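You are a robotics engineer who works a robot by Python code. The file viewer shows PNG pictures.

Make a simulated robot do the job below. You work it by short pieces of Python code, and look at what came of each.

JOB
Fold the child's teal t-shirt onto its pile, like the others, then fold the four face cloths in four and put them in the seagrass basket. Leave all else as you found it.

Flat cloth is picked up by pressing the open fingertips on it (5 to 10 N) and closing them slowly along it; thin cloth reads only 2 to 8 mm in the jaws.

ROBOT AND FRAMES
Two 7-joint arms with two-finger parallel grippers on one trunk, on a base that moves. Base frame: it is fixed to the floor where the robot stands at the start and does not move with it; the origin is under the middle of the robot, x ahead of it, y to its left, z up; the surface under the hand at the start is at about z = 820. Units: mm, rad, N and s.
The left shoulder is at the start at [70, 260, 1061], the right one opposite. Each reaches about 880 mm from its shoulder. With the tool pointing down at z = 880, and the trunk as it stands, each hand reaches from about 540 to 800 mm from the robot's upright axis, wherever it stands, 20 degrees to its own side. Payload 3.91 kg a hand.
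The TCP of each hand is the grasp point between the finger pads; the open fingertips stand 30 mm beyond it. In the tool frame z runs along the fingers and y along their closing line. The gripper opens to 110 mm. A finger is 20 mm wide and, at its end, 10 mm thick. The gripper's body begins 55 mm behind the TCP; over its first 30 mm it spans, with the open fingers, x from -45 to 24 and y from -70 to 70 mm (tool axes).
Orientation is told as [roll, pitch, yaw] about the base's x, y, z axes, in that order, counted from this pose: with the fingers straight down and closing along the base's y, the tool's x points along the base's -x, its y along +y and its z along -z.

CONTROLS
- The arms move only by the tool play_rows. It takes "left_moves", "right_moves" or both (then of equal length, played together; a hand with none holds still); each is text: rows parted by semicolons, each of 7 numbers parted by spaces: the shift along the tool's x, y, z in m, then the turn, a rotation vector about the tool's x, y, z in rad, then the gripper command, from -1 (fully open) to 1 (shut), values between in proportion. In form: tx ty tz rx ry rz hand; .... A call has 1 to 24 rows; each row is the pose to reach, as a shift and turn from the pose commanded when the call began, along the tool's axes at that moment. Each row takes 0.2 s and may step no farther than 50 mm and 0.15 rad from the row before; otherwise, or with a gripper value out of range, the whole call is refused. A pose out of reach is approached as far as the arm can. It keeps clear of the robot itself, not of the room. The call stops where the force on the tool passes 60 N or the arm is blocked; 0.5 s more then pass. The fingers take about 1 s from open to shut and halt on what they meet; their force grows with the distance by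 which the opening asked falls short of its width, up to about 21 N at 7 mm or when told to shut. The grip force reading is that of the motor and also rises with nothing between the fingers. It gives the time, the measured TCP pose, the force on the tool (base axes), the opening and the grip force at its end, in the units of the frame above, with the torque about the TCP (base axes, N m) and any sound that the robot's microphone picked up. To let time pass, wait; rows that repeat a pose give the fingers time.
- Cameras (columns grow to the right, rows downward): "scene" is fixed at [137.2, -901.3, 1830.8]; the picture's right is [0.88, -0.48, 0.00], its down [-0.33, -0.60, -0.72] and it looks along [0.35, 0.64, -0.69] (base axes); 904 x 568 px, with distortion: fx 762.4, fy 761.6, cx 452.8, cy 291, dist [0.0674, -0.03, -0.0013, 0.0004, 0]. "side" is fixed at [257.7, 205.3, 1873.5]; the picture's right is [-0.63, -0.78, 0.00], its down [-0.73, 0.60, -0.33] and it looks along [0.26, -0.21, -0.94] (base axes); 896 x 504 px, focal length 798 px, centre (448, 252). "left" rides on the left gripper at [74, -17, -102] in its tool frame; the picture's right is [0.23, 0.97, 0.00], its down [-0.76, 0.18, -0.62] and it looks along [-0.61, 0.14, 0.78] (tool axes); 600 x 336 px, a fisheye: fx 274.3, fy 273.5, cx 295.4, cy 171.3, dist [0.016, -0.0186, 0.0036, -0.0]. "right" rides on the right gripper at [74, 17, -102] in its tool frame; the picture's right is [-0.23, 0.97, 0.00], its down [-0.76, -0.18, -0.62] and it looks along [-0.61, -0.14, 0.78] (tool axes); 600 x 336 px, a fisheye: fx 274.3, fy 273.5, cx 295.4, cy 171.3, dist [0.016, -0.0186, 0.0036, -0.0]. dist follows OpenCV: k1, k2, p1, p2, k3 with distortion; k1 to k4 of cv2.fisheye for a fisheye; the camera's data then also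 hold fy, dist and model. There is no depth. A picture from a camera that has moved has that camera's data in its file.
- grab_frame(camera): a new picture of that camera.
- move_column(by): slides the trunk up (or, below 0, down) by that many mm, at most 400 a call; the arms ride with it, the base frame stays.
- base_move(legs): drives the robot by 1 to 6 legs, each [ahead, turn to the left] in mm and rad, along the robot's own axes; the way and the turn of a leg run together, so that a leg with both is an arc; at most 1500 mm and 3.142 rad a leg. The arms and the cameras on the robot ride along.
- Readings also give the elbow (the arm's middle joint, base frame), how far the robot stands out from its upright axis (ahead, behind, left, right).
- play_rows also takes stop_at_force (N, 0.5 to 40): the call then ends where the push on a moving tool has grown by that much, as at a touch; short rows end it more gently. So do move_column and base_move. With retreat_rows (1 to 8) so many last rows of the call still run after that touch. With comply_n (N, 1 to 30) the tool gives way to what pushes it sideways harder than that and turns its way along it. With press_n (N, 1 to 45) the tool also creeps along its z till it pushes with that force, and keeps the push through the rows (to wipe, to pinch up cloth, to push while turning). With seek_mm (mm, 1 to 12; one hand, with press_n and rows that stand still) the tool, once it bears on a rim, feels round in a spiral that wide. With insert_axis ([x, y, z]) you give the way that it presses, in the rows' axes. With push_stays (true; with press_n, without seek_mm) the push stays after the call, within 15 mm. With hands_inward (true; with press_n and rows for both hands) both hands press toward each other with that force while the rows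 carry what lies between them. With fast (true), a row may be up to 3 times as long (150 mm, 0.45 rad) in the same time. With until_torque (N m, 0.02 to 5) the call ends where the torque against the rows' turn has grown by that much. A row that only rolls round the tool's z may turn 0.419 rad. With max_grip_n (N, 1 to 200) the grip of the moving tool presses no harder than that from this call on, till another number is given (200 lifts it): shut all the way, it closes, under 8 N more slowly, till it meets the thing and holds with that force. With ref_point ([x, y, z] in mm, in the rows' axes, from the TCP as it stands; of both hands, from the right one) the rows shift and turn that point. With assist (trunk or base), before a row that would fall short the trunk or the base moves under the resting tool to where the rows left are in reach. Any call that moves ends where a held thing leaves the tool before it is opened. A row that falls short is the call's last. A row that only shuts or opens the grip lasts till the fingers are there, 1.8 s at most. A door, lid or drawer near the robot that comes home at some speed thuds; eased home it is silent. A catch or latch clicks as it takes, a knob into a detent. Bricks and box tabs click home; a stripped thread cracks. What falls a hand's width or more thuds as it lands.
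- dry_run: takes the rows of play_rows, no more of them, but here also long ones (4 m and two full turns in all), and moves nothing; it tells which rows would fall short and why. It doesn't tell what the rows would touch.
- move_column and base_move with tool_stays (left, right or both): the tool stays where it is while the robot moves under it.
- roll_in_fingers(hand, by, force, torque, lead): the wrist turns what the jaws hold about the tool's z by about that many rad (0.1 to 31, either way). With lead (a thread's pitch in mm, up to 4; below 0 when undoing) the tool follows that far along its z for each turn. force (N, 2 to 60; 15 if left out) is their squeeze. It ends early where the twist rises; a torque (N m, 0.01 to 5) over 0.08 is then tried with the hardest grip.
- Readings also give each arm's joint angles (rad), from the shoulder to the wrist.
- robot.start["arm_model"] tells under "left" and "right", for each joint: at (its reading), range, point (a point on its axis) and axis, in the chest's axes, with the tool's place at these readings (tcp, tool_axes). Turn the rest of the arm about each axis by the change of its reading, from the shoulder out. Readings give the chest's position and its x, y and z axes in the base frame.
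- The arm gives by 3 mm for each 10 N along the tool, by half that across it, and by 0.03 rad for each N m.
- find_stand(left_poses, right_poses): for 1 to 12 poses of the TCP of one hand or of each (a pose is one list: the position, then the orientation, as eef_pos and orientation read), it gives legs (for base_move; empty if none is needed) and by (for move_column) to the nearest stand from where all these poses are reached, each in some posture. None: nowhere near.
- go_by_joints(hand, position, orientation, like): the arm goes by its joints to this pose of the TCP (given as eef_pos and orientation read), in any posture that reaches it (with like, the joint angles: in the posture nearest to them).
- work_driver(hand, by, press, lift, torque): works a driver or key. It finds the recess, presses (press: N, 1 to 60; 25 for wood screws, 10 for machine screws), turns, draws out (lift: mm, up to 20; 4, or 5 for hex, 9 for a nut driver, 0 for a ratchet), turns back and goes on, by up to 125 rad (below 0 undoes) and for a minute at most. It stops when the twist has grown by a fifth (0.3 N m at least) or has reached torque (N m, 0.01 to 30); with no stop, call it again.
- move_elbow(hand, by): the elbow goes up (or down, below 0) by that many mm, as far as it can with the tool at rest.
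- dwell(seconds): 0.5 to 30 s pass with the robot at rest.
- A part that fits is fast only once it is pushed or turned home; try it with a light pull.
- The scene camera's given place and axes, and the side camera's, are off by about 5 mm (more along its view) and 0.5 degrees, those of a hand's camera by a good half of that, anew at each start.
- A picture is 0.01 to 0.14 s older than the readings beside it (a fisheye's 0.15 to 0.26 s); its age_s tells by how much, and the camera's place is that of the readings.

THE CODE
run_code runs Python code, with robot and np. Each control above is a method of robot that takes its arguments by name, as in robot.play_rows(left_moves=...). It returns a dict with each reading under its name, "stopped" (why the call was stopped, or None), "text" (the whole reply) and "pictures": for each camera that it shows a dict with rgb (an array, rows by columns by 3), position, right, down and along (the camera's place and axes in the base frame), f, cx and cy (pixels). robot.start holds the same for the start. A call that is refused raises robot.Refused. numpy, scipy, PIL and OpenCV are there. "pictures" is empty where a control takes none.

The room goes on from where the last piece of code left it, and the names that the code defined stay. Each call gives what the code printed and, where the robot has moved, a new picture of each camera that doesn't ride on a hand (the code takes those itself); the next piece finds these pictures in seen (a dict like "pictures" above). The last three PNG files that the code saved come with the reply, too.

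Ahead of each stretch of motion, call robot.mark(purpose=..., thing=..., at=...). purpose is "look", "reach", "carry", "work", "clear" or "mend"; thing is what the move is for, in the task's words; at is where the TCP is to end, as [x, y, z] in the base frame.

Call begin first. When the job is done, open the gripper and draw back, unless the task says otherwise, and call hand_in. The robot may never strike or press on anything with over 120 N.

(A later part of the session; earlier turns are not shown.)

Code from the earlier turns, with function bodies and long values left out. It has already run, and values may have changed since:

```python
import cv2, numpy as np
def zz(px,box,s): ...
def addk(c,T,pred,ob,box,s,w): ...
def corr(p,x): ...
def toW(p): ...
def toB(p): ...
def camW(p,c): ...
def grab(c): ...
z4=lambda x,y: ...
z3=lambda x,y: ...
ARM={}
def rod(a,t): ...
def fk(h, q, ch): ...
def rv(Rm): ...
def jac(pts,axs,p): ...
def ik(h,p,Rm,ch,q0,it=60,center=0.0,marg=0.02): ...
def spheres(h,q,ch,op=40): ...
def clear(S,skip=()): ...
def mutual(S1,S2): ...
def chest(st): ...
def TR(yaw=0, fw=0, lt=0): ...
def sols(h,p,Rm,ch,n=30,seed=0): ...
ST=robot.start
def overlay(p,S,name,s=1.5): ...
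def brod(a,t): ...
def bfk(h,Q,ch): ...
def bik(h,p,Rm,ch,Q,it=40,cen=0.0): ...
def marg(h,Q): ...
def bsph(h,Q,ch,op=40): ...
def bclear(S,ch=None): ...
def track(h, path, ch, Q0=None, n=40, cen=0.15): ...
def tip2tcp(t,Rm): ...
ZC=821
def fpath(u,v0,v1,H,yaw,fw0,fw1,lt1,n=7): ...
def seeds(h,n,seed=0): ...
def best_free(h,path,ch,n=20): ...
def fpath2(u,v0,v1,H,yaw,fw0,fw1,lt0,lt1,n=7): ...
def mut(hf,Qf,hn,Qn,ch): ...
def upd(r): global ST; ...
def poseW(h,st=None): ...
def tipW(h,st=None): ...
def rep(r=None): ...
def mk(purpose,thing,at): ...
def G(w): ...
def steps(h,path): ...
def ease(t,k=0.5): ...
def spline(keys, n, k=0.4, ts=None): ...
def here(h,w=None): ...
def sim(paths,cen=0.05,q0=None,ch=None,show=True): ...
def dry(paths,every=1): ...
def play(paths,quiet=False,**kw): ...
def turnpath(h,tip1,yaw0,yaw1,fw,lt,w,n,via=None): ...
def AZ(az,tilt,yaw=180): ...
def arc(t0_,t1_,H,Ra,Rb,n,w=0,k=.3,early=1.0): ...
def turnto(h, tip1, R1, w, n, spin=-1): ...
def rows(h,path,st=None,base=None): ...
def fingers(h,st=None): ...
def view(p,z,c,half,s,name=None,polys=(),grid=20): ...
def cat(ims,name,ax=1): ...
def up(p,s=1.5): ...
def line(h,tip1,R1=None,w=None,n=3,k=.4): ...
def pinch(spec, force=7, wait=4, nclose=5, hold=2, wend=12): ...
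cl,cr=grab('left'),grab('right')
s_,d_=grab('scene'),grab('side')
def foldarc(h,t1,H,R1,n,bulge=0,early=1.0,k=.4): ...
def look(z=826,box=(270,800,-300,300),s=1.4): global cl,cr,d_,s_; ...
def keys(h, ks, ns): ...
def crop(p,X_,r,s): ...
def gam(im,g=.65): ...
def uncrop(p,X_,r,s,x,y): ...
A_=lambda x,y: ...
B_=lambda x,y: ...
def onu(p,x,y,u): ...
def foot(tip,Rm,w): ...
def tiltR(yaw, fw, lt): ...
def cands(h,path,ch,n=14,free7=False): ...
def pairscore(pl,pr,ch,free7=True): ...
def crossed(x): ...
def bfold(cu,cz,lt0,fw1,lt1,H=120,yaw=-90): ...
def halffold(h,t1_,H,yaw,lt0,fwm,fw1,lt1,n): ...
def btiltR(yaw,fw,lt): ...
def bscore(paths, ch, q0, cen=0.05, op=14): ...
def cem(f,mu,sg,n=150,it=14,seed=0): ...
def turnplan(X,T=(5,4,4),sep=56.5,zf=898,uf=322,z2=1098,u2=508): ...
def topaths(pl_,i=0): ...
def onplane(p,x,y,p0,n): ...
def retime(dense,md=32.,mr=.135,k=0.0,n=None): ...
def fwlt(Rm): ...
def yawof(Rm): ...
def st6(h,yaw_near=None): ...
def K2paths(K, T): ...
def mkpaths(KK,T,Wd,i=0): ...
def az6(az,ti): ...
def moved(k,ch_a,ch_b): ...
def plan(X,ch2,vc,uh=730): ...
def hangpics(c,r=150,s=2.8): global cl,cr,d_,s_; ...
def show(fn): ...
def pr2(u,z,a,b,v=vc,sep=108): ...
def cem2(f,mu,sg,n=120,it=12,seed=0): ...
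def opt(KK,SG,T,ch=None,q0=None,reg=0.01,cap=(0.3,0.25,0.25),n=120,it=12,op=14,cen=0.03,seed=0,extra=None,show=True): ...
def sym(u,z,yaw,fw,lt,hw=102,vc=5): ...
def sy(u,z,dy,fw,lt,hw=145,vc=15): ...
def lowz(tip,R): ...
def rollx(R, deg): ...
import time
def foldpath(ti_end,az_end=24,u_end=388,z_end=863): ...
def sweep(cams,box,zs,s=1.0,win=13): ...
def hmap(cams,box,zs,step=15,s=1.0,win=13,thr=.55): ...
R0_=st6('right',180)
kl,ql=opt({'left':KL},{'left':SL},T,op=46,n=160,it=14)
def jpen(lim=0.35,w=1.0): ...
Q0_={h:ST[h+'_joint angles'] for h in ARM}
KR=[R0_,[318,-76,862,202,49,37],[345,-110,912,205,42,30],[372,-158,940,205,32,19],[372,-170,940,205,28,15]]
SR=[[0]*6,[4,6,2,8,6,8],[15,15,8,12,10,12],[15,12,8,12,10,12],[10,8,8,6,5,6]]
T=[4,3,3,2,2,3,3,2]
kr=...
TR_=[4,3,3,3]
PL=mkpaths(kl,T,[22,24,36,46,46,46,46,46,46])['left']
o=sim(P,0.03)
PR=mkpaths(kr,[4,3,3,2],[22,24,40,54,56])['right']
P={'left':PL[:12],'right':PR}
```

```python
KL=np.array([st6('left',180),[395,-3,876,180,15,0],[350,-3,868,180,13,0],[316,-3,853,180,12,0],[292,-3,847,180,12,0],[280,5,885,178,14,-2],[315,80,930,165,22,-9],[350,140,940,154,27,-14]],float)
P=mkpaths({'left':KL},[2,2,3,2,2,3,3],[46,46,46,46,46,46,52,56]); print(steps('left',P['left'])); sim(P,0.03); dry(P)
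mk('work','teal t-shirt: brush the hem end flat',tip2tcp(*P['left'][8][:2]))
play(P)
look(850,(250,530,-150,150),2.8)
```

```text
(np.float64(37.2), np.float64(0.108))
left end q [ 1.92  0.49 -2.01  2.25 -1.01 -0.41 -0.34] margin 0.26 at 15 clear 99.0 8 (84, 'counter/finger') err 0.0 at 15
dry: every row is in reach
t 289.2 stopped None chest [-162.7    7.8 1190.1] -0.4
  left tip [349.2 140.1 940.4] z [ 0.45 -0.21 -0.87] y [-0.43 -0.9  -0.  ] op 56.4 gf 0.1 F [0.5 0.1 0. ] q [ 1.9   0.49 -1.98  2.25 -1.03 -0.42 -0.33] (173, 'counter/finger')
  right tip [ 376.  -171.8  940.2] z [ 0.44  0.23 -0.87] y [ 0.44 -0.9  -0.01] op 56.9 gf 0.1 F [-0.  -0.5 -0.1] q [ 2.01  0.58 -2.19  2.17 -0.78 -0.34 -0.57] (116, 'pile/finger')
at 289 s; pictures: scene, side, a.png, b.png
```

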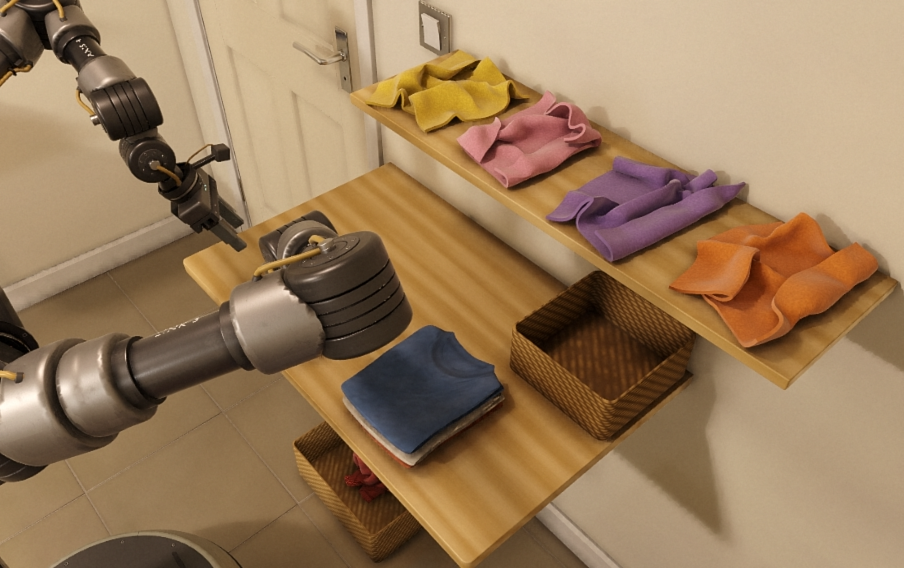

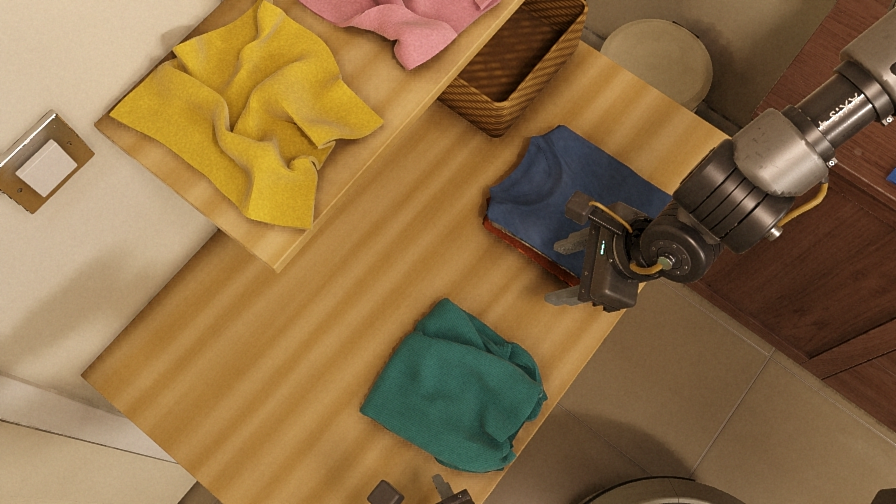

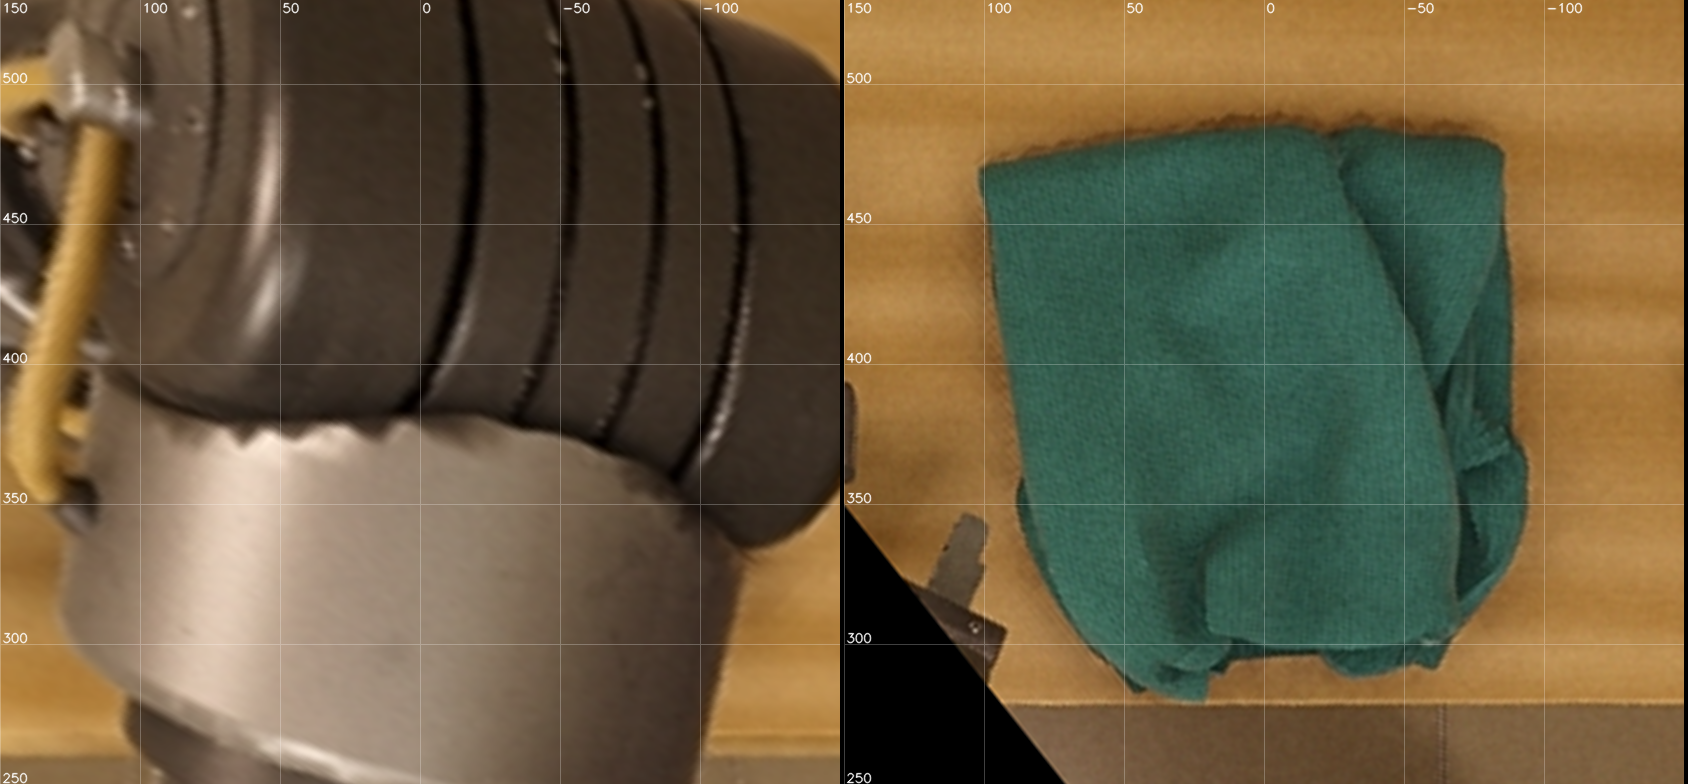

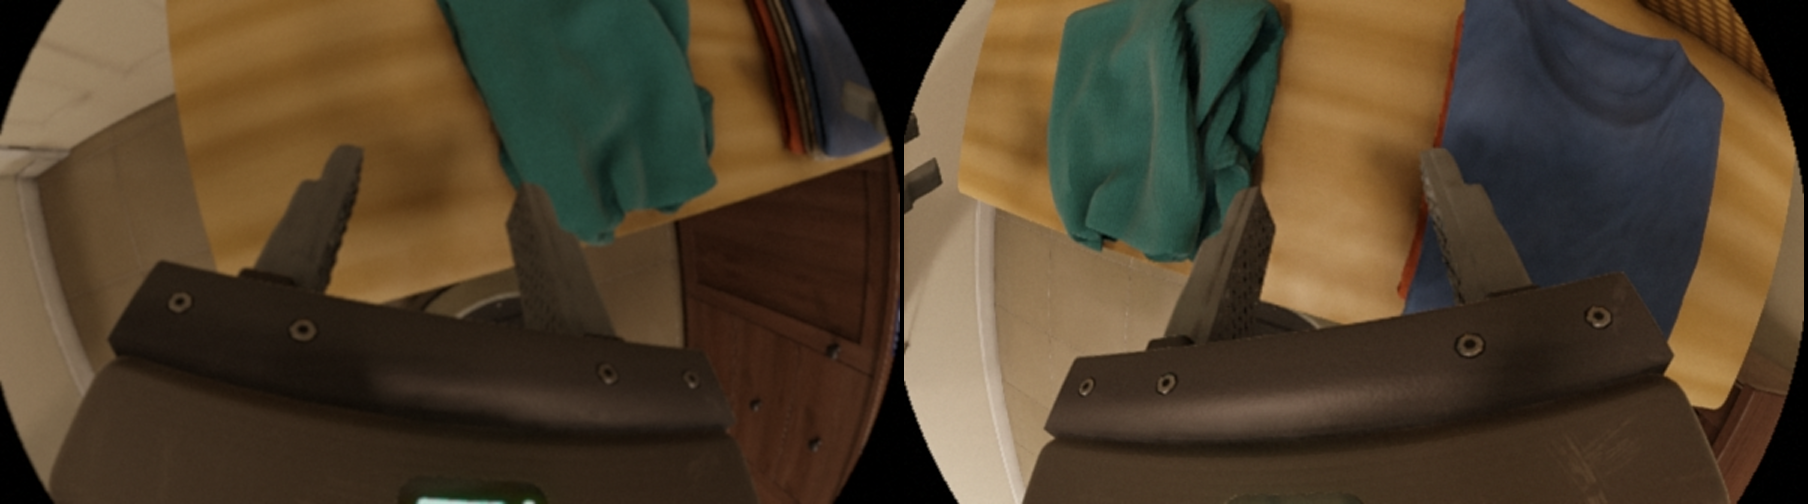

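```python
cat([gam(view(p,835,(330,0),110,3.6)) for p in(d_,cl)],'a.png')
def pairk(u,vc,z,fw,lt=28,hw=49): return [u,vc+hw,z,90,fw,-lt],[u,vc-hw,z,270,fw,lt]
seq=[pairk(305,-7,880,7),pairk(308,-7,830,7),pairk(345,-7,960,5),pairk(360,-40,1100,0),pairk(335,-200,1120,0),pairk(318,-295,1105,0),pairk(340,-295,1060,-4),pairk(430,-295,985,-10),pairk(484,-295,902,-15),pairk(535,-295,895,-15)]
for hd,zt,uc in((-0.4,1190,-163),(-0.4,1290,-163),(-15,1190,-163),(-15,1290,-163),(-25,1290,-163),(-20,1330,-130)):
    ch=np.array([uc,8,zt,np.radians(hd)])
    KK={'left':[moved(st6('left',180),chest(ST),ch)]+[a for a,b in seq],'right':[moved(st6('right',180),chest(ST),ch)]+[b for a,b in seq]}
    P=mkpaths(KK,[10,3,4,4,4,3,2,4,3,3],30); print('heading',hd,zt,uc); sim(P,0.03,ch=ch)
```

```text
Traceback (most recent call last):
  File "code154", line 8, in <module>
    P=mkpaths(KK,[10,3,4,4,4,3,2,4,3,3],30); print('heading',hd,zt,uc); sim(P,0.03,ch=ch)
  File "code58", line 4, in mkpaths
    return {h:[(P[h][0][0,t],P[h][1][0,t],float(np.interp(t+1,ts,Wd[h] if isinstance(Wd,dict) else Wd))) for t in range(ts[-1])] for h in P}
                                                ~~~~~~~~~^^^^^^^^^^^^^^^^^^^^^^^^^^^^^^^^^^^^^^^^^^^^^
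ValueError: object of too small depth for desired array
at 289 s; pictures: a.png
```

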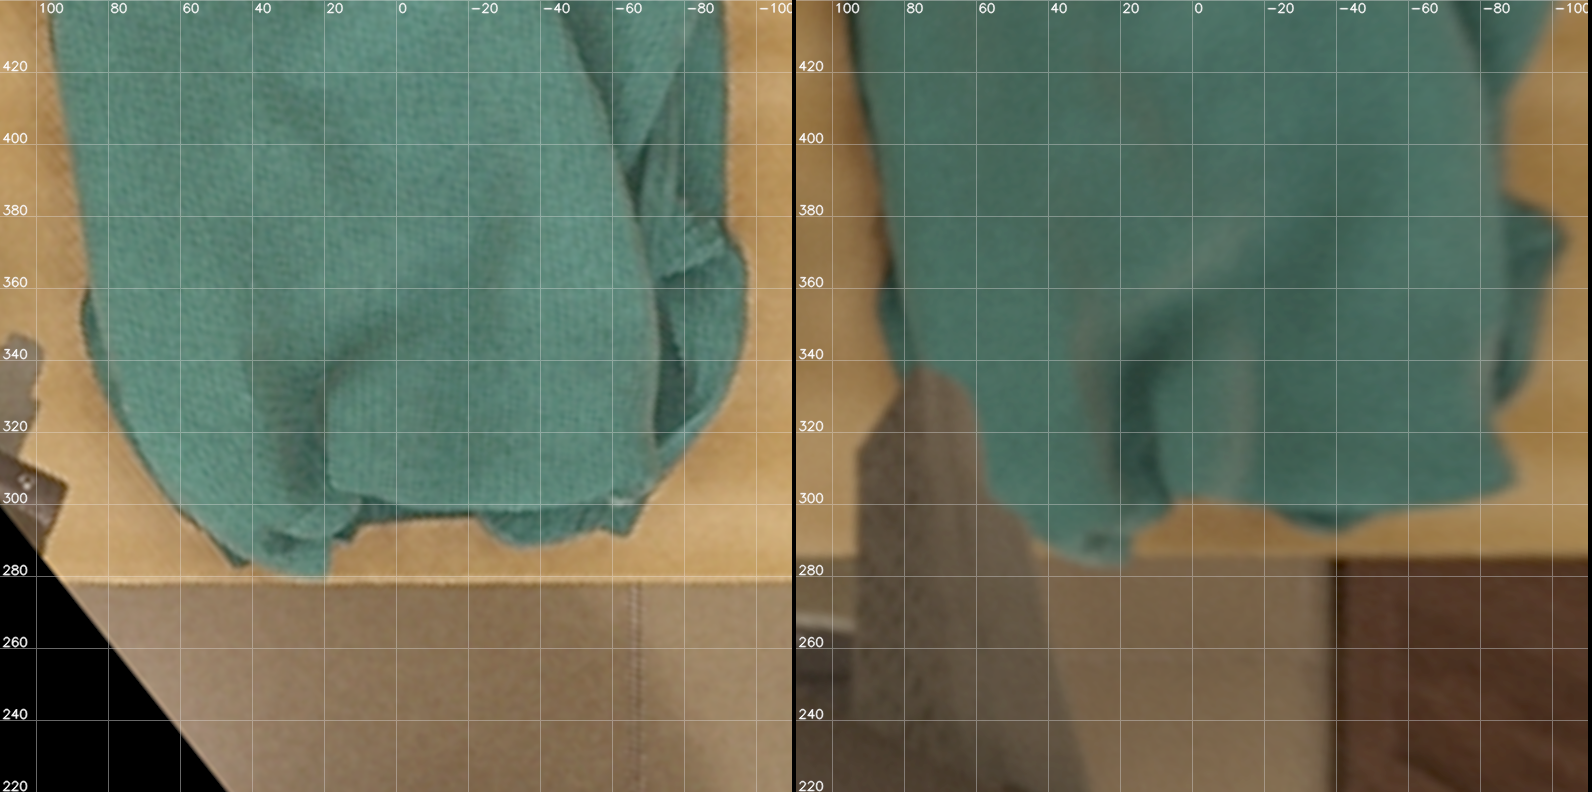

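```python
def pairk(u,vc,z,fw,lt=28,hw=52): return [u,vc+hw,z,90,fw,-lt],[u,vc-hw,z,270,fw,lt]
seq=[pairk(310,-2,880,7),pairk(313,-2,830,7),pairk(345,-2,960,5),pairk(360,-40,1100,0),pairk(335,-200,1120,0),pairk(318,-295,1105,0),pairk(340,-295,1060,-4),pairk(430,-295,985,-10),pairk(484,-295,902,-15),pairk(535,-295,895,-15)]
TT=[10,3,4,4,4,3,2,4,3,3]
for hd,zt,uc in((-0.4,1190,-163),(-0.4,1290,-163),(-15,1190,-163),(-15,1290,-163),(-25,1290,-163),(-20,1330,-130)):
    ch=np.array([uc,8,zt,np.radians(hd)])
    KK={'left':[moved(st6('left',180),chest(ST),ch)]+[a for a,b in seq],'right':[moved(st6('right',180),chest(ST),ch)]+[b for a,b in seq]}
    P=mkpaths(KK,TT,[30]*11); print('heading',hd,zt,uc); sim(P,0.03,ch=ch)
```

```text
heading -0.4 1190 -163
left end q [ 1.57 -0.39 -2.56  0.41  0.04  1.04 -1.13] margin 0.01 at 32 clear 37.0 34 (37, 'shelf/w6') err 100.1 at 39
right end q [ 1.23  0.11 -2.56  0.04 -0.2   2.   -2.01] margin 0.01 at 35 clear -26.0 39 (-26, 'pile/body') err 249.2 at 39
 mutual (33, 'finger/cam')
heading -0.4 1290 -163
left end q [ 2.19  1.89 -1.51  2.5   0.25 -2.   -0.73] margin 0.01 at 32 clear 42.0 38 (42, 'shelf/w6') err 1343.7 at 39
right end q [ 1.41  0.59 -2.56  0.68  1.46  1.31 -0.36] margin 0.01 at 35 clear 4.0 34 (4, 'shelf/w6') err 255.9 at 39
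 mutual (43, 'cam/cam')
heading -15 1190 -163
left end q [ 2.02  0.09 -2.43  1.49  0.05  0.58 -1.06] margin 0.01 at 37 clear 11.0 35 (11, 'shelf/w6') err 206.2 at 39
right end q [ 1.37 -0.   -2.24  0.4  -0.01  1.74 -1.7 ] margin 0.01 at 33 clear -4.0 39 (-4, 'pile/body') err 852.5 at 38
 mutual (-28, 'w6/cam')
heading -15 1290 -163
left end q [ 1.33 -0.24 -2.54  0.43 -0.02  1.48 -1.25] margin 0.01 at 36 clear 5.0 36 (5, 'pile/body') err 262.8 at 39
right end q [ 1.44  0.26 -2.56  0.45 -0.14  1.47 -1.61] margin 0.01 at 33 clear -11.0 37 (-11, 'pile/body') err 427.0 at 37
 mutual (-20, 'cam/finger')
heading -25 1290 -163
left end q [ 1.29 -0.09 -2.52  0.04 -0.02  1.35 -1.2 ] margin 0.01 at 38 clear -4.0 39 (-4, 'shelf/w5') err 54.0 at 39
right end q [-0.5   2.37 -0.57  2.5   1.46 -2.    0.99] margin 0.01 at 32 clear -15.0 36 (-15, 'pile/w6') err 1064.8 at 38
 mutual (-17, 'body/cam')
heading -20 1330 -130
left end q [ 1.3  -0.2  -2.56  0.16  0.09  1.14 -1.09] margin 0.01 at 38 clear -13.0 39 (-13, 'shelf/w6') err 110.5 at 38
right end q [ 1.53  0.51 -2.56  0.08 -1.46  2.   -2.99] margin 0.01 at 34 clear 17.0 35 (17, 'pile/body') err 537.3 at 39
 mutual (-17, 'body/body')
at 289 s; pictures: none, as the robot has not moved
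```

```python
res=[]
def trial(ch,seq,TT,q0=None):
    q0=q0 or {h:np.array(ST[h+'_joint angles']) for h in ARM}
    KK={'left':np.array([[moved(st6('left',180),chest(ST),ch)]+[a for a,b in seq]],float),'right':np.array([[moved(st6('right',180),chest(ST),ch)]+[b for a,b in seq]],float)}
    s,Q=bscore(K2paths(KK,TT),ch,q0,0.03,30); return s[0]
seq=[pairk(310,-2,880,7),pairk(313,-2,830,7),pairk(345,-2,960,5),pairk(360,-40,1100,3),pairk(335,-200,1120,0),pairk(318,-295,1105,0),pairk(340,-295,1060,0),pairk(430,-295,985,0),pairk(484,-295,902,0),pairk(535,-295,895,3)]
t0=time.time()
for hd in(0,-15,-30):
  for zt in(1190,1270,1350):
    for uc in(-110,-60,-10):
      for vc in(-20,-140):
        ch=np.array([uc,vc,zt,np.radians(hd)]); s=trial(ch,seq,TT); res.append((min(s[0],s[2]),hd,zt,uc,vc,s.round(2)))
res.sort(key=lambda x:-x[0])
for r in res[:15]: print(r)
print(time.time()-t0)
```

```text
(np.float64(0.4543016883580355), 0, 1270, -110, -140, array([0.45, 0.05, 0.57, 0.04, 0.44]))
(np.float64(0.3872221587994886), 0, 1190, -110, -140, array([0.39, 0.07, 0.67, 0.07, 0.44]))
(np.float64(0.2365807925272554), 0, 1350, -110, -140, array([0.24, 0.12, 0.59, 0.04, 0.44]))
(np.float64(0.22837473931528507), 0, 1350, -60, -140, array([ 0.37, -0.12,  0.23, -0.07,  0.44]))
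(np.float64(0.20769125858278858), 0, 1270, -60, -140, array([ 0.24, -0.12,  0.21, -0.06,  0.44]))
(np.float64(0.20108790238639696), -15, 1270, -110, -20, array([ 0.2 , -0.05,  0.21,  0.09,  0.44]))
(np.float64(0.1123402020551234), -15, 1270, -110, -140, array([ 0.11, -0.18,  0.31,  0.09,  0.44]))
(np.float64(0.09108542550074716), 0, 1190, -60, -140, array([ 0.09, -0.07,  0.33, -0.02,  0.44]))
(np.float64(0.06893341963848254), -15, 1350, -110, -140, array([ 0.25, -0.19,  0.07,  0.09,  0.44]))
(np.float64(0.06504595590660411), -15, 1350, -60, -20, array([ 0.07, -0.21,  0.59,  0.09,  0.44]))
(np.float64(0.02897042613143075), -15, 1190, -110, -20, array([ 0.03, -0.02,  0.35,  0.09,  0.44]))
(np.float64(0.022960499849613902), 0, 1190, -60, -20, array([0.02, 0.09, 0.26, 0.05, 0.44]))
(np.float64(0.019999999999999574), 0, 1270, -10, -20, array([ 0.06, -0.12,  0.02, -0.04,  0.44]))
(np.float64(0.019999999999999574), 0, 1350, -10, -20, array([ 0.02, -0.15,  0.02, -0.05,  0.44]))
(np.float64(0.01637264924937188), -15, 1190, -110, -140, array([ 0.02, -0.1 ,  0.35,  0.09,  0.44]))
10.385560035705566
at 289 s; pictures: none, as the robot has not moved
```

```python
seq=[pairk(310,-2,880,7),pairk(313,-2,830,7),pairk(345,-2,960,5),pairk(360,-40,1100,3),pairk(335,-200,1120,0),pairk(318,-295,1105,0),pairk(340,-295,1060,0),pairk(430,-295,985,3,32),pairk(484,-295,902,5,35),pairk(535,-295,895,14,35)]
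for uc in(-150,-130,-110):
  for zt in(1190,1240,1290):
    ch=np.array([uc,-150,zt,0]); print(uc,zt,trial(ch,seq,TT).round(2))
# sweep of the hands and elbows during the drive
S=np.concatenate([bsph(h,np.array(ST[h+'_joint angles'])[None],chest(ST),56)[0] for h in ARM]); c0=chest(ST)
for a in(0,-20,-40,-60,-78):
  for f in(0,1):
    c=np.array([-163+f*33,8-f*158,1240]); S2=S.copy(); S2[:,:3]=(S[:,:3]-c0[:3])@rod((0,0,1),np.radians(a)-c0[3]).T+c
    print(a,f,clear(S2),S2[:,1].min().round())
```

```text
-150 1190 [0.52 0.43 0.72 0.15 0.44]
-150 1240 [0.53 0.42 0.72 0.15 0.44]
-150 1290 [0.54 0.43 0.74 0.15 0.44]
-130 1190 [0.47 0.37 0.69 0.15 0.44]
-130 1240 [0.49 0.36 0.7  0.15 0.44]
-130 1290 [0.51 0.36 0.71 0.15 0.44]
-110 1190 [0.39 0.32 0.67 0.15 0.44]
-110 1240 [0.43 0.3  0.59 0.15 0.44]
-110 1290 [0.47 0.3  0.56 0.15 0.44]
0 0 (146, 'shelf/cam') -451.0
0 1 (113, 'shelf/cam') -609.0
-20 0 (156, 'shelf/cam') -552.0
-20 1 (123, 'shelf/cam') -710.0
-40 0 (132, 'yellow/elbow') -586.0
-40 1 (102, 'yellow/elbow') -744.0
-60 0 (143, 'yellow/elbow') -565.0
-60 1 (122, 'shelf/elbow') -723.0
-78 0 (202, 'shelf/elbow') -569.0
-78 1 (174, 'shelf/elbow') -727.0
at 289 s; pictures: none, as the robot has not moved
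```

```python
c=chest(ST); tgt=np.array([-125,-150.]); d=tgt-c[:2]; a=np.arctan2(d[1],d[0])
mk('reach','teal t-shirt: stand between it and its pile',np.array([387,-18,966.]))
upd(robot.base_move(legs=[[0,float(a-c[3])],[float(np.linalg.norm(d)),0],[0,float(-a)]])); rep()
look(835,(250,550,-450,150),1.45)
```

```text
t 297.3 stopped None chest [-125.8 -152.  1190. ] -1.7
  left tip [389.3 -31.9 941.1] z [ 0.44 -0.22 -0.87] y [-0.45 -0.89 -0.  ] op 56.4 gf 0.0 F [0.7 0.2 0. ] q [ 1.9   0.49 -1.98  2.25 -1.04 -0.41 -0.33] (143, 'shelf/cam')
  right tip [ 408.9 -343.6  939.5] z [ 0.44  0.22 -0.87] y [ 0.42 -0.91 -0.02] op 56.9 gf 0.1 F [ 0.1 -0.4  0. ] q [ 2.    0.59 -2.19  2.16 -0.78 -0.33 -0.57] (116, 'pile/finger')
at 297 s; pictures: scene, side, a.png, b.png
```

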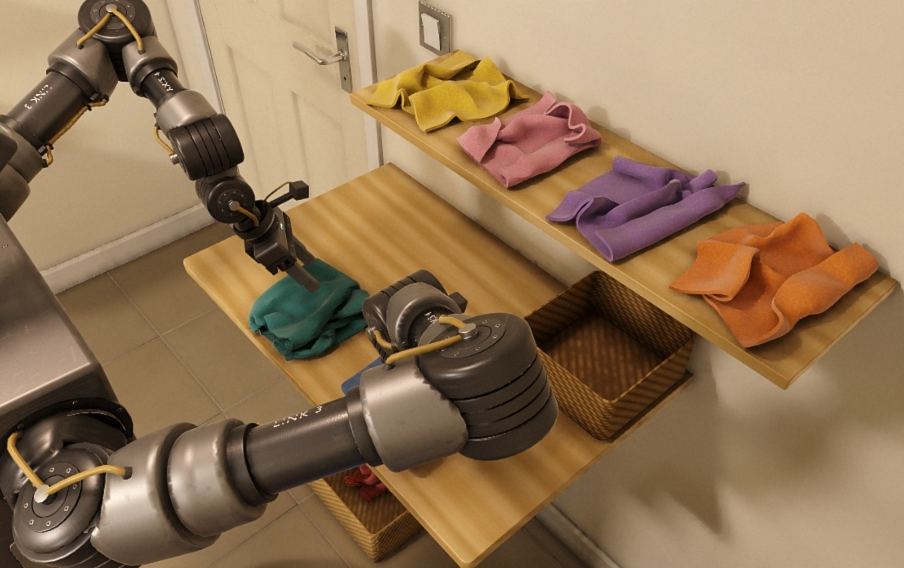

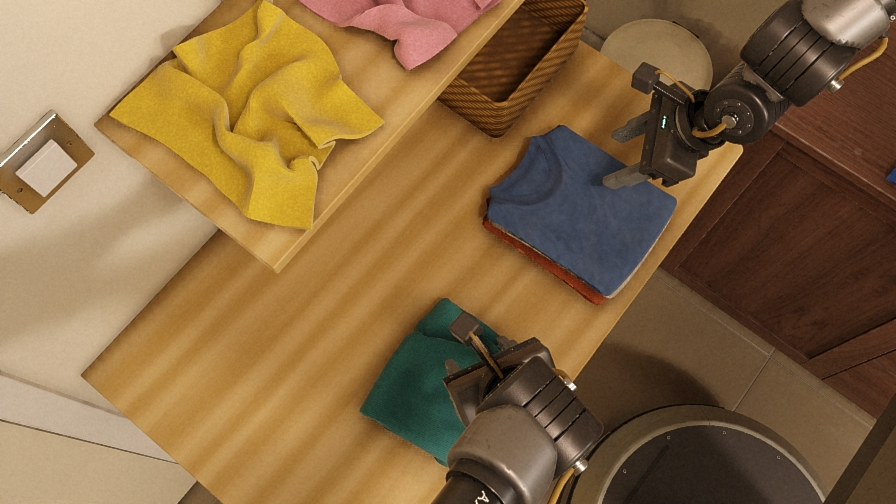

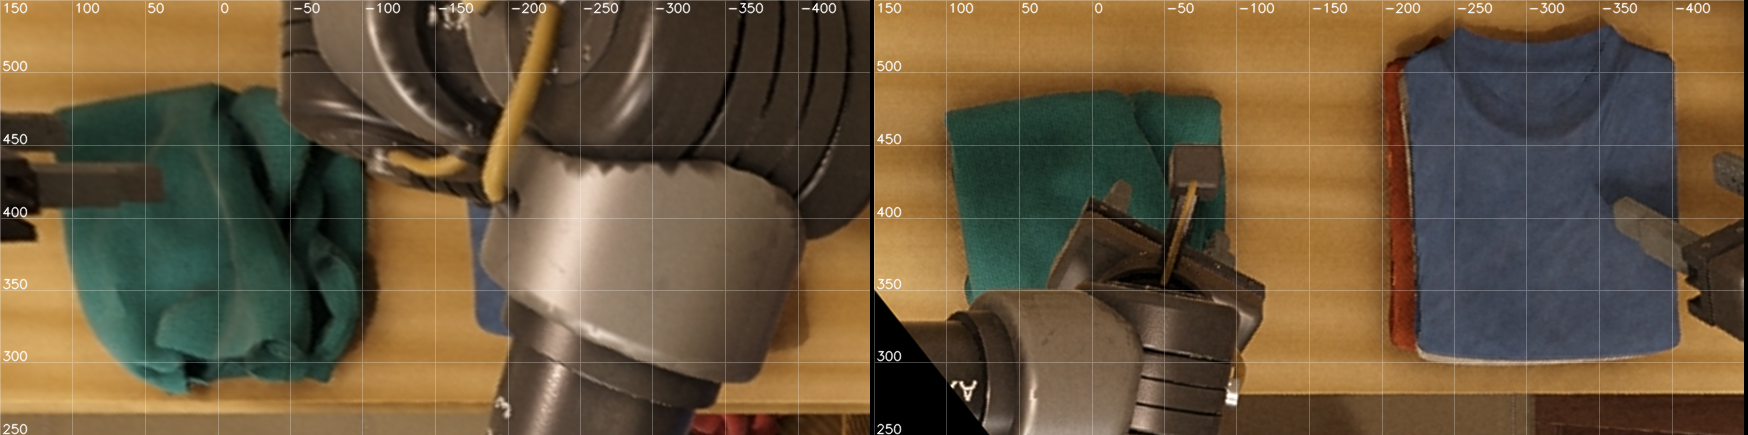

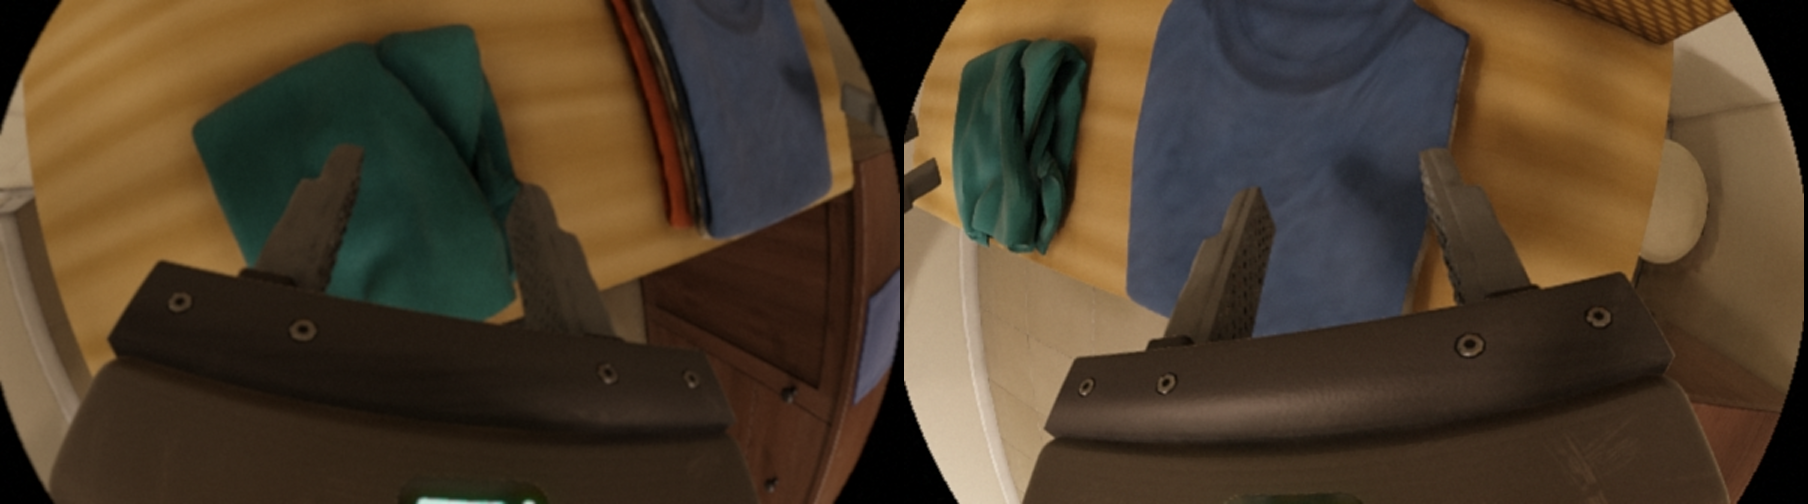

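```python
seq=[pairk(312,-2,888,7),pairk(313,-2,830,7),pairk(345,-2,960,5),pairk(360,-40,1100,3),pairk(335,-200,1120,0),pairk(318,-295,1105,0),pairk(340,-295,1060,0),pairk(430,-295,985,3,32),pairk(484,-295,902,5,35),pairk(535,-295,895,14,35)]
KK={'left':[st6('left',180),[345,35,935,120,16,-22]]+[a for a,b in seq],'right':[st6('right',180),[350,-170,935,240,16,22]]+[b for a,b in seq]}
PP=mkpaths(KK,[6,6,3,4,4,4,3,2,4,3,3],[56,48]+[42]*10); sim(PP,0.03)
P={h:PP[h][:12] for h in PP}
P=mkpaths({h:KK[h][:3] for h in KK},[6,6],[56,48,42]); print([steps(h,P[h]) for h in P]); sim(P,0.03); dry(P)
mk('reach','teal t-shirt: collar and hem end, all layers',tip2tcp(*P['left'][-1][:2]))
play(P)
look(835,(230,450,-130,130),3)
cat([gam(view(p,828,(320,-2),100,3.0,polys=foot(*here('left'))+foot(*here('right')))) for p in(cl,d_,cr)],'c.png')
```

```text
left end q [ 1.64  0.09 -1.99  1.2  -0.56  0.21 -1.83] margin 0.21 at 4 clear 34.0 41 (34, 'shelf/w5') err 0.0 at 0
right end q [ 1.7   0.57 -2.08  1.36 -0.53  0.43 -2.17] margin 0.34 at 0 clear 12.0 41 (12, 'basketF/finger') err 0.0 at 0
 mutual (44, 'cam/cam')
[(np.float64(17.5), np.float64(0.099)), (np.float64(33.9), np.float64(0.109))]
left end q [ 1.74  0.97 -2.01  2.25 -0.78 -0.06 -1.91] margin 0.21 at 4 clear 122.0 11 (118, 'counter/finger') err 0.0 at 0
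right end q [ 1.8  -0.   -2.03  1.9  -0.62 -0.17 -1.32] margin 0.34 at 0 clear 96.0 11 (96, 'pile/body') err 0.0 at 0
 mutual (44, 'cam/cam')
dry: every row is in reach
t 300.5 stopped None chest [-125.7 -150.7 1189.7] -1.7
  left tip [312.2  50.6 887.9] z [ 0.11 -0.47 -0.88] y [-0.99 -0.03 -0.11] op 41.3 gf 0.1 F [1.3 0.9 0.5] q [ 1.74  0.97 -1.99  2.25 -0.79 -0.06 -1.91] (118, 'counter/finger')
  right tip [312.1 -53.3 887.8] z [ 0.11  0.46 -0.88] y [ 0.99 -0.03  0.11] op 42.4 gf 0.2 F [ 0.3 -0.3 -0.1] q [ 1.81 -0.01 -2.04  1.9  -0.61 -0.16 -1.31] (97, 'pile/body')
at 301 s; pictures: scene, side, a.png, b.png, c.png
```

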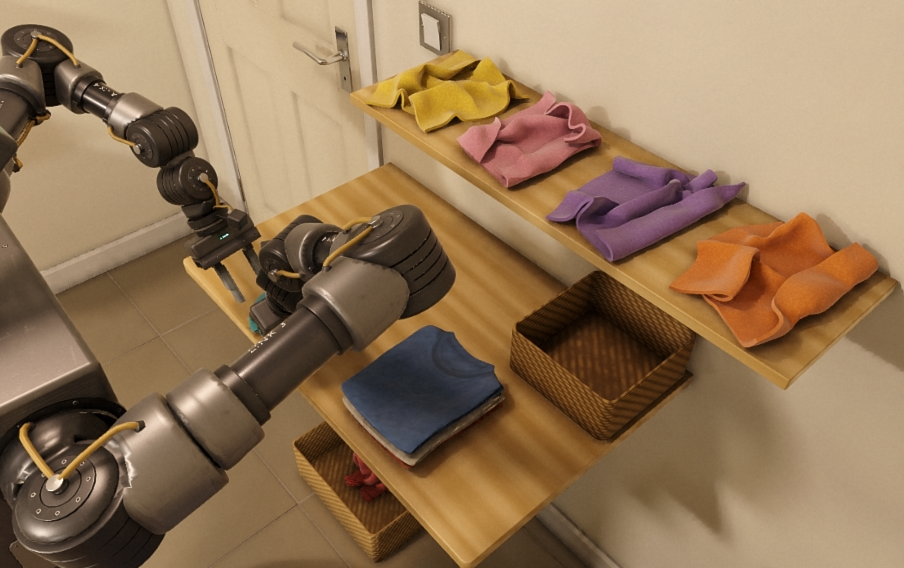

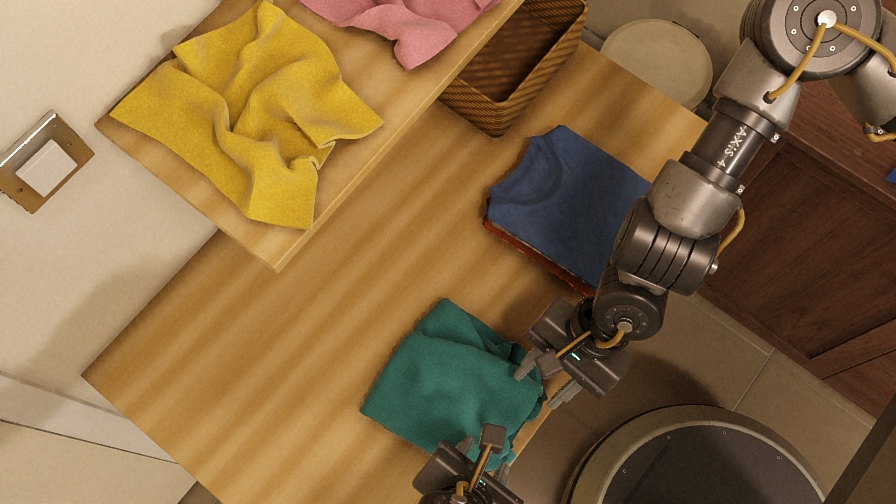

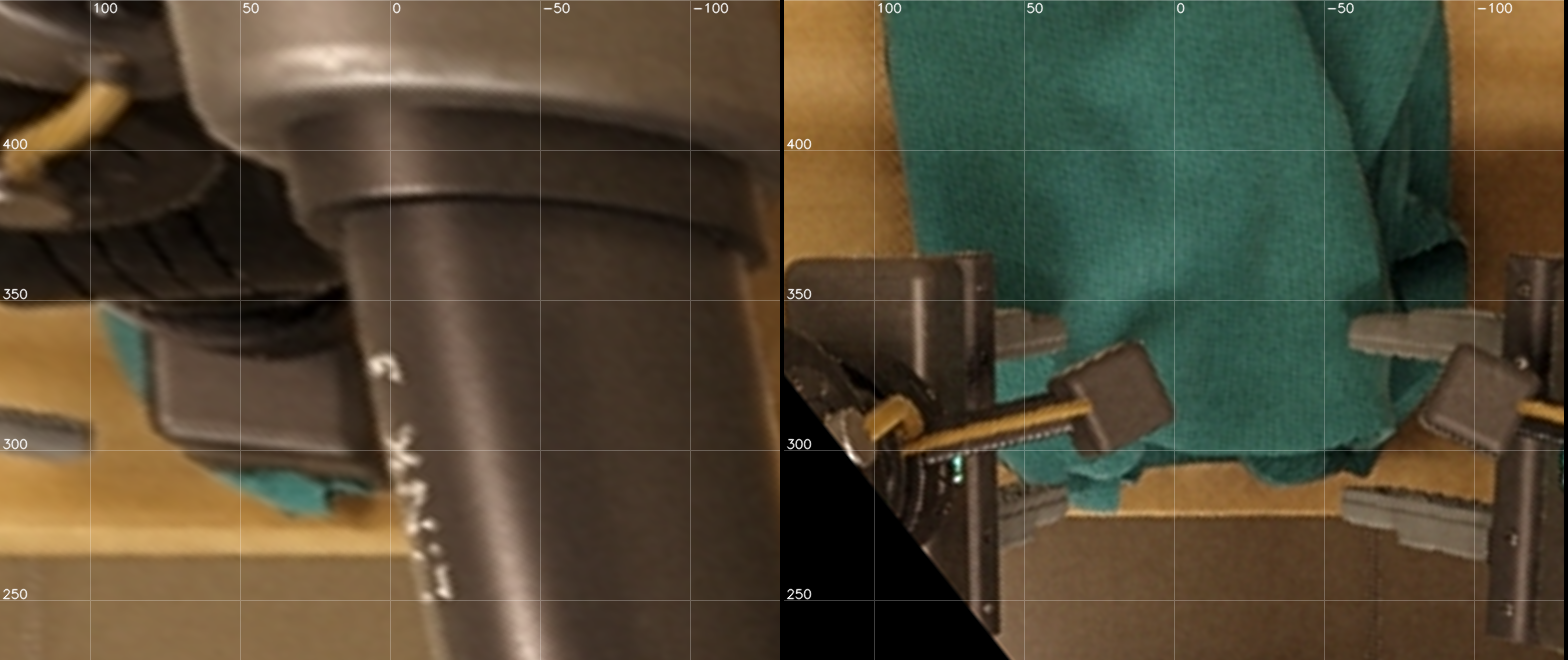

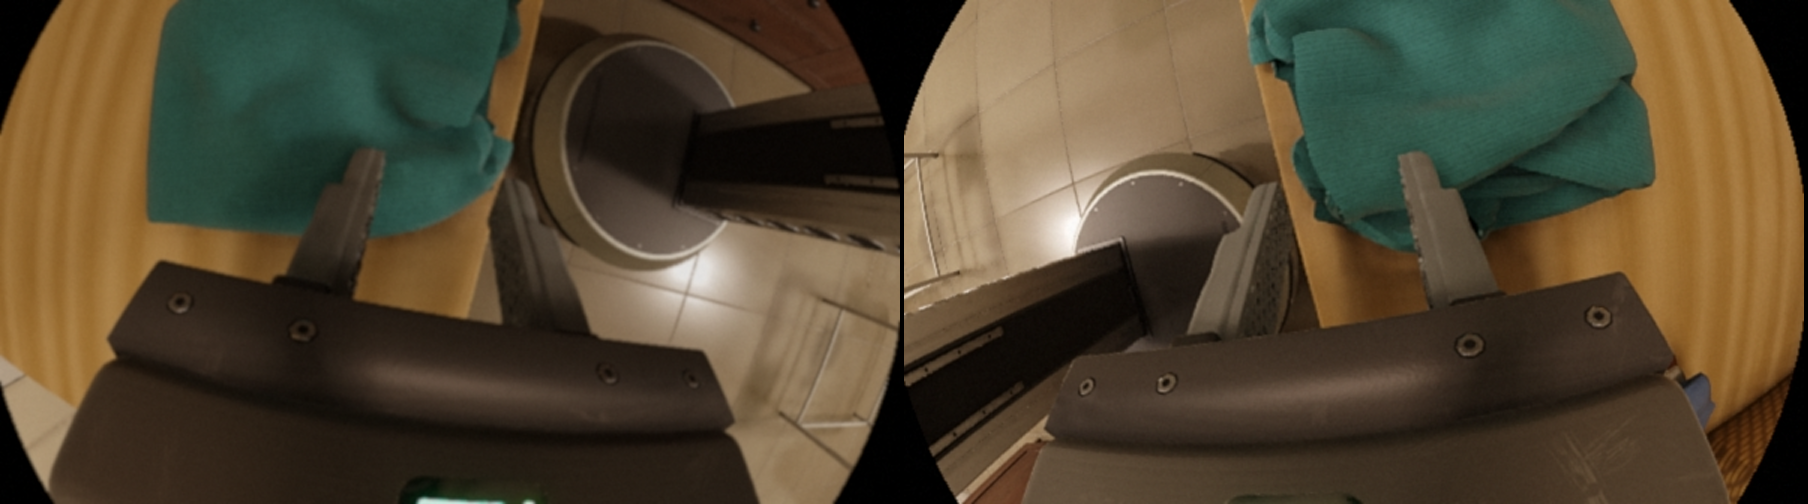

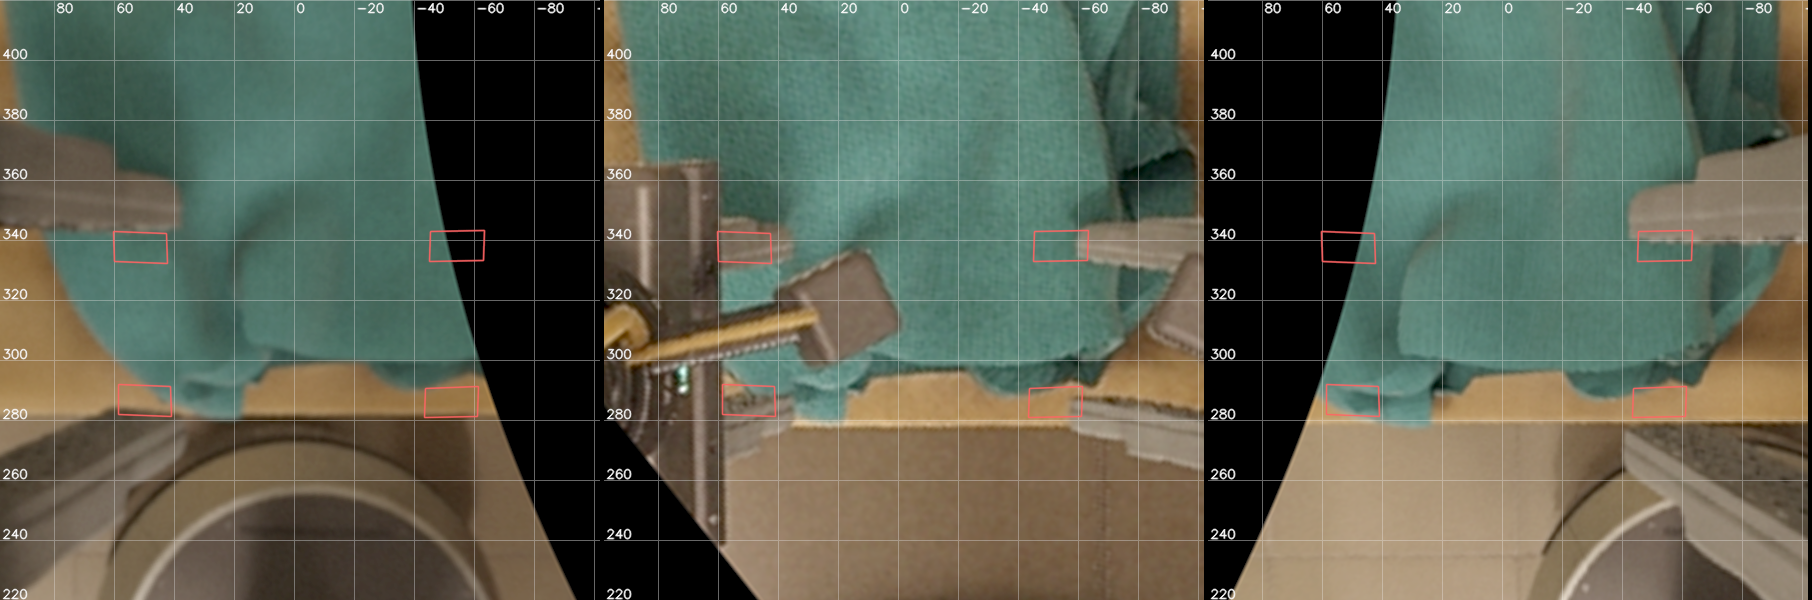

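```python
P={'left':line('left',(314,50,838),tiltR(90,10,-28),42,4),'right':line('right',(314,-57,838),tiltR(270,10,28),42,4)}
mk('reach','teal t-shirt: collar and hem end, all layers',tip2tcp(*P['left'][-1][:2]))
play(P)
T0={h:toW(ST[h+'_ft_torque']) for h in ARM} if 'left_ft_torque' in ST else None
print([k for k in ST if 'torque' in k])
play({h:[here(h,42)]*4 for h in ARM},press_n=7)
def corners(h):
    t,Rm,w=here(h); return [(f[:,2].min()-ZC).round(1) for f in foot(t,Rm,w)]
for h in ARM: print(h,'finger -y,+y lowest',corners(h),(toW(ST[h+'_ft_torque'])-T0[h]).round(3) if T0 else '')
look(835,(230,450,-130,130),3)
```

```text
t 302.1 stopped None chest [-125.8 -151.1 1190.1] -1.7
  left tip [313.8  50.  838.3] z [ 0.15 -0.46 -0.88] y [-0.99 -0.03 -0.15] op 41.5 gf 0.2 F [1.3 0.7 0.9] q [ 1.61  0.96 -2.04  2.21 -0.68 -0.2  -2.02] (67, 'counter/finger')
  right tip [313.5 -57.5 838.2] z [ 0.15  0.47 -0.87] y [ 0.99 -0.03  0.15] op 42.4 gf 0.0 F [ 0.5 -0.4  0. ] q [ 1.72 -0.03 -2.13  1.88 -0.54 -0.29 -1.39] (60, 'pile/body')
['left_ft_torque', 'right_ft_torque']
t 303.3 stopped None chest [-126.  -151.  1190.1] -1.7
  left tip [314.3  48.7 834.7] z [ 0.16 -0.46 -0.87] y [-0.99 -0.04 -0.16] op 41.5 gf 0.1 F [1.3 0.9 1.4] q [ 1.6   0.96 -2.04  2.21 -0.67 -0.21 -2.04] (63, 'counter/finger')
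  right tip [315.  -53.2 831.6] z [ 0.15  0.47 -0.87] y [ 0.99 -0.03  0.15] op 42.4 gf 0.2 F [ 0.3 -0.5  0.1] q [ 1.7  -0.04 -2.14  1.85 -0.54 -0.29 -1.4 ] (60, 'pile/body')
left finger -y,+y lowest [np.float64(12.3), np.float64(4.1)] [ 0.01 -0.01  0.  ]
right finger -y,+y lowest [np.float64(1.1), np.float64(9.1)] [ 0.   -0.04 -0.03]
at 303 s; pictures: scene, side, a.png, b.png
```

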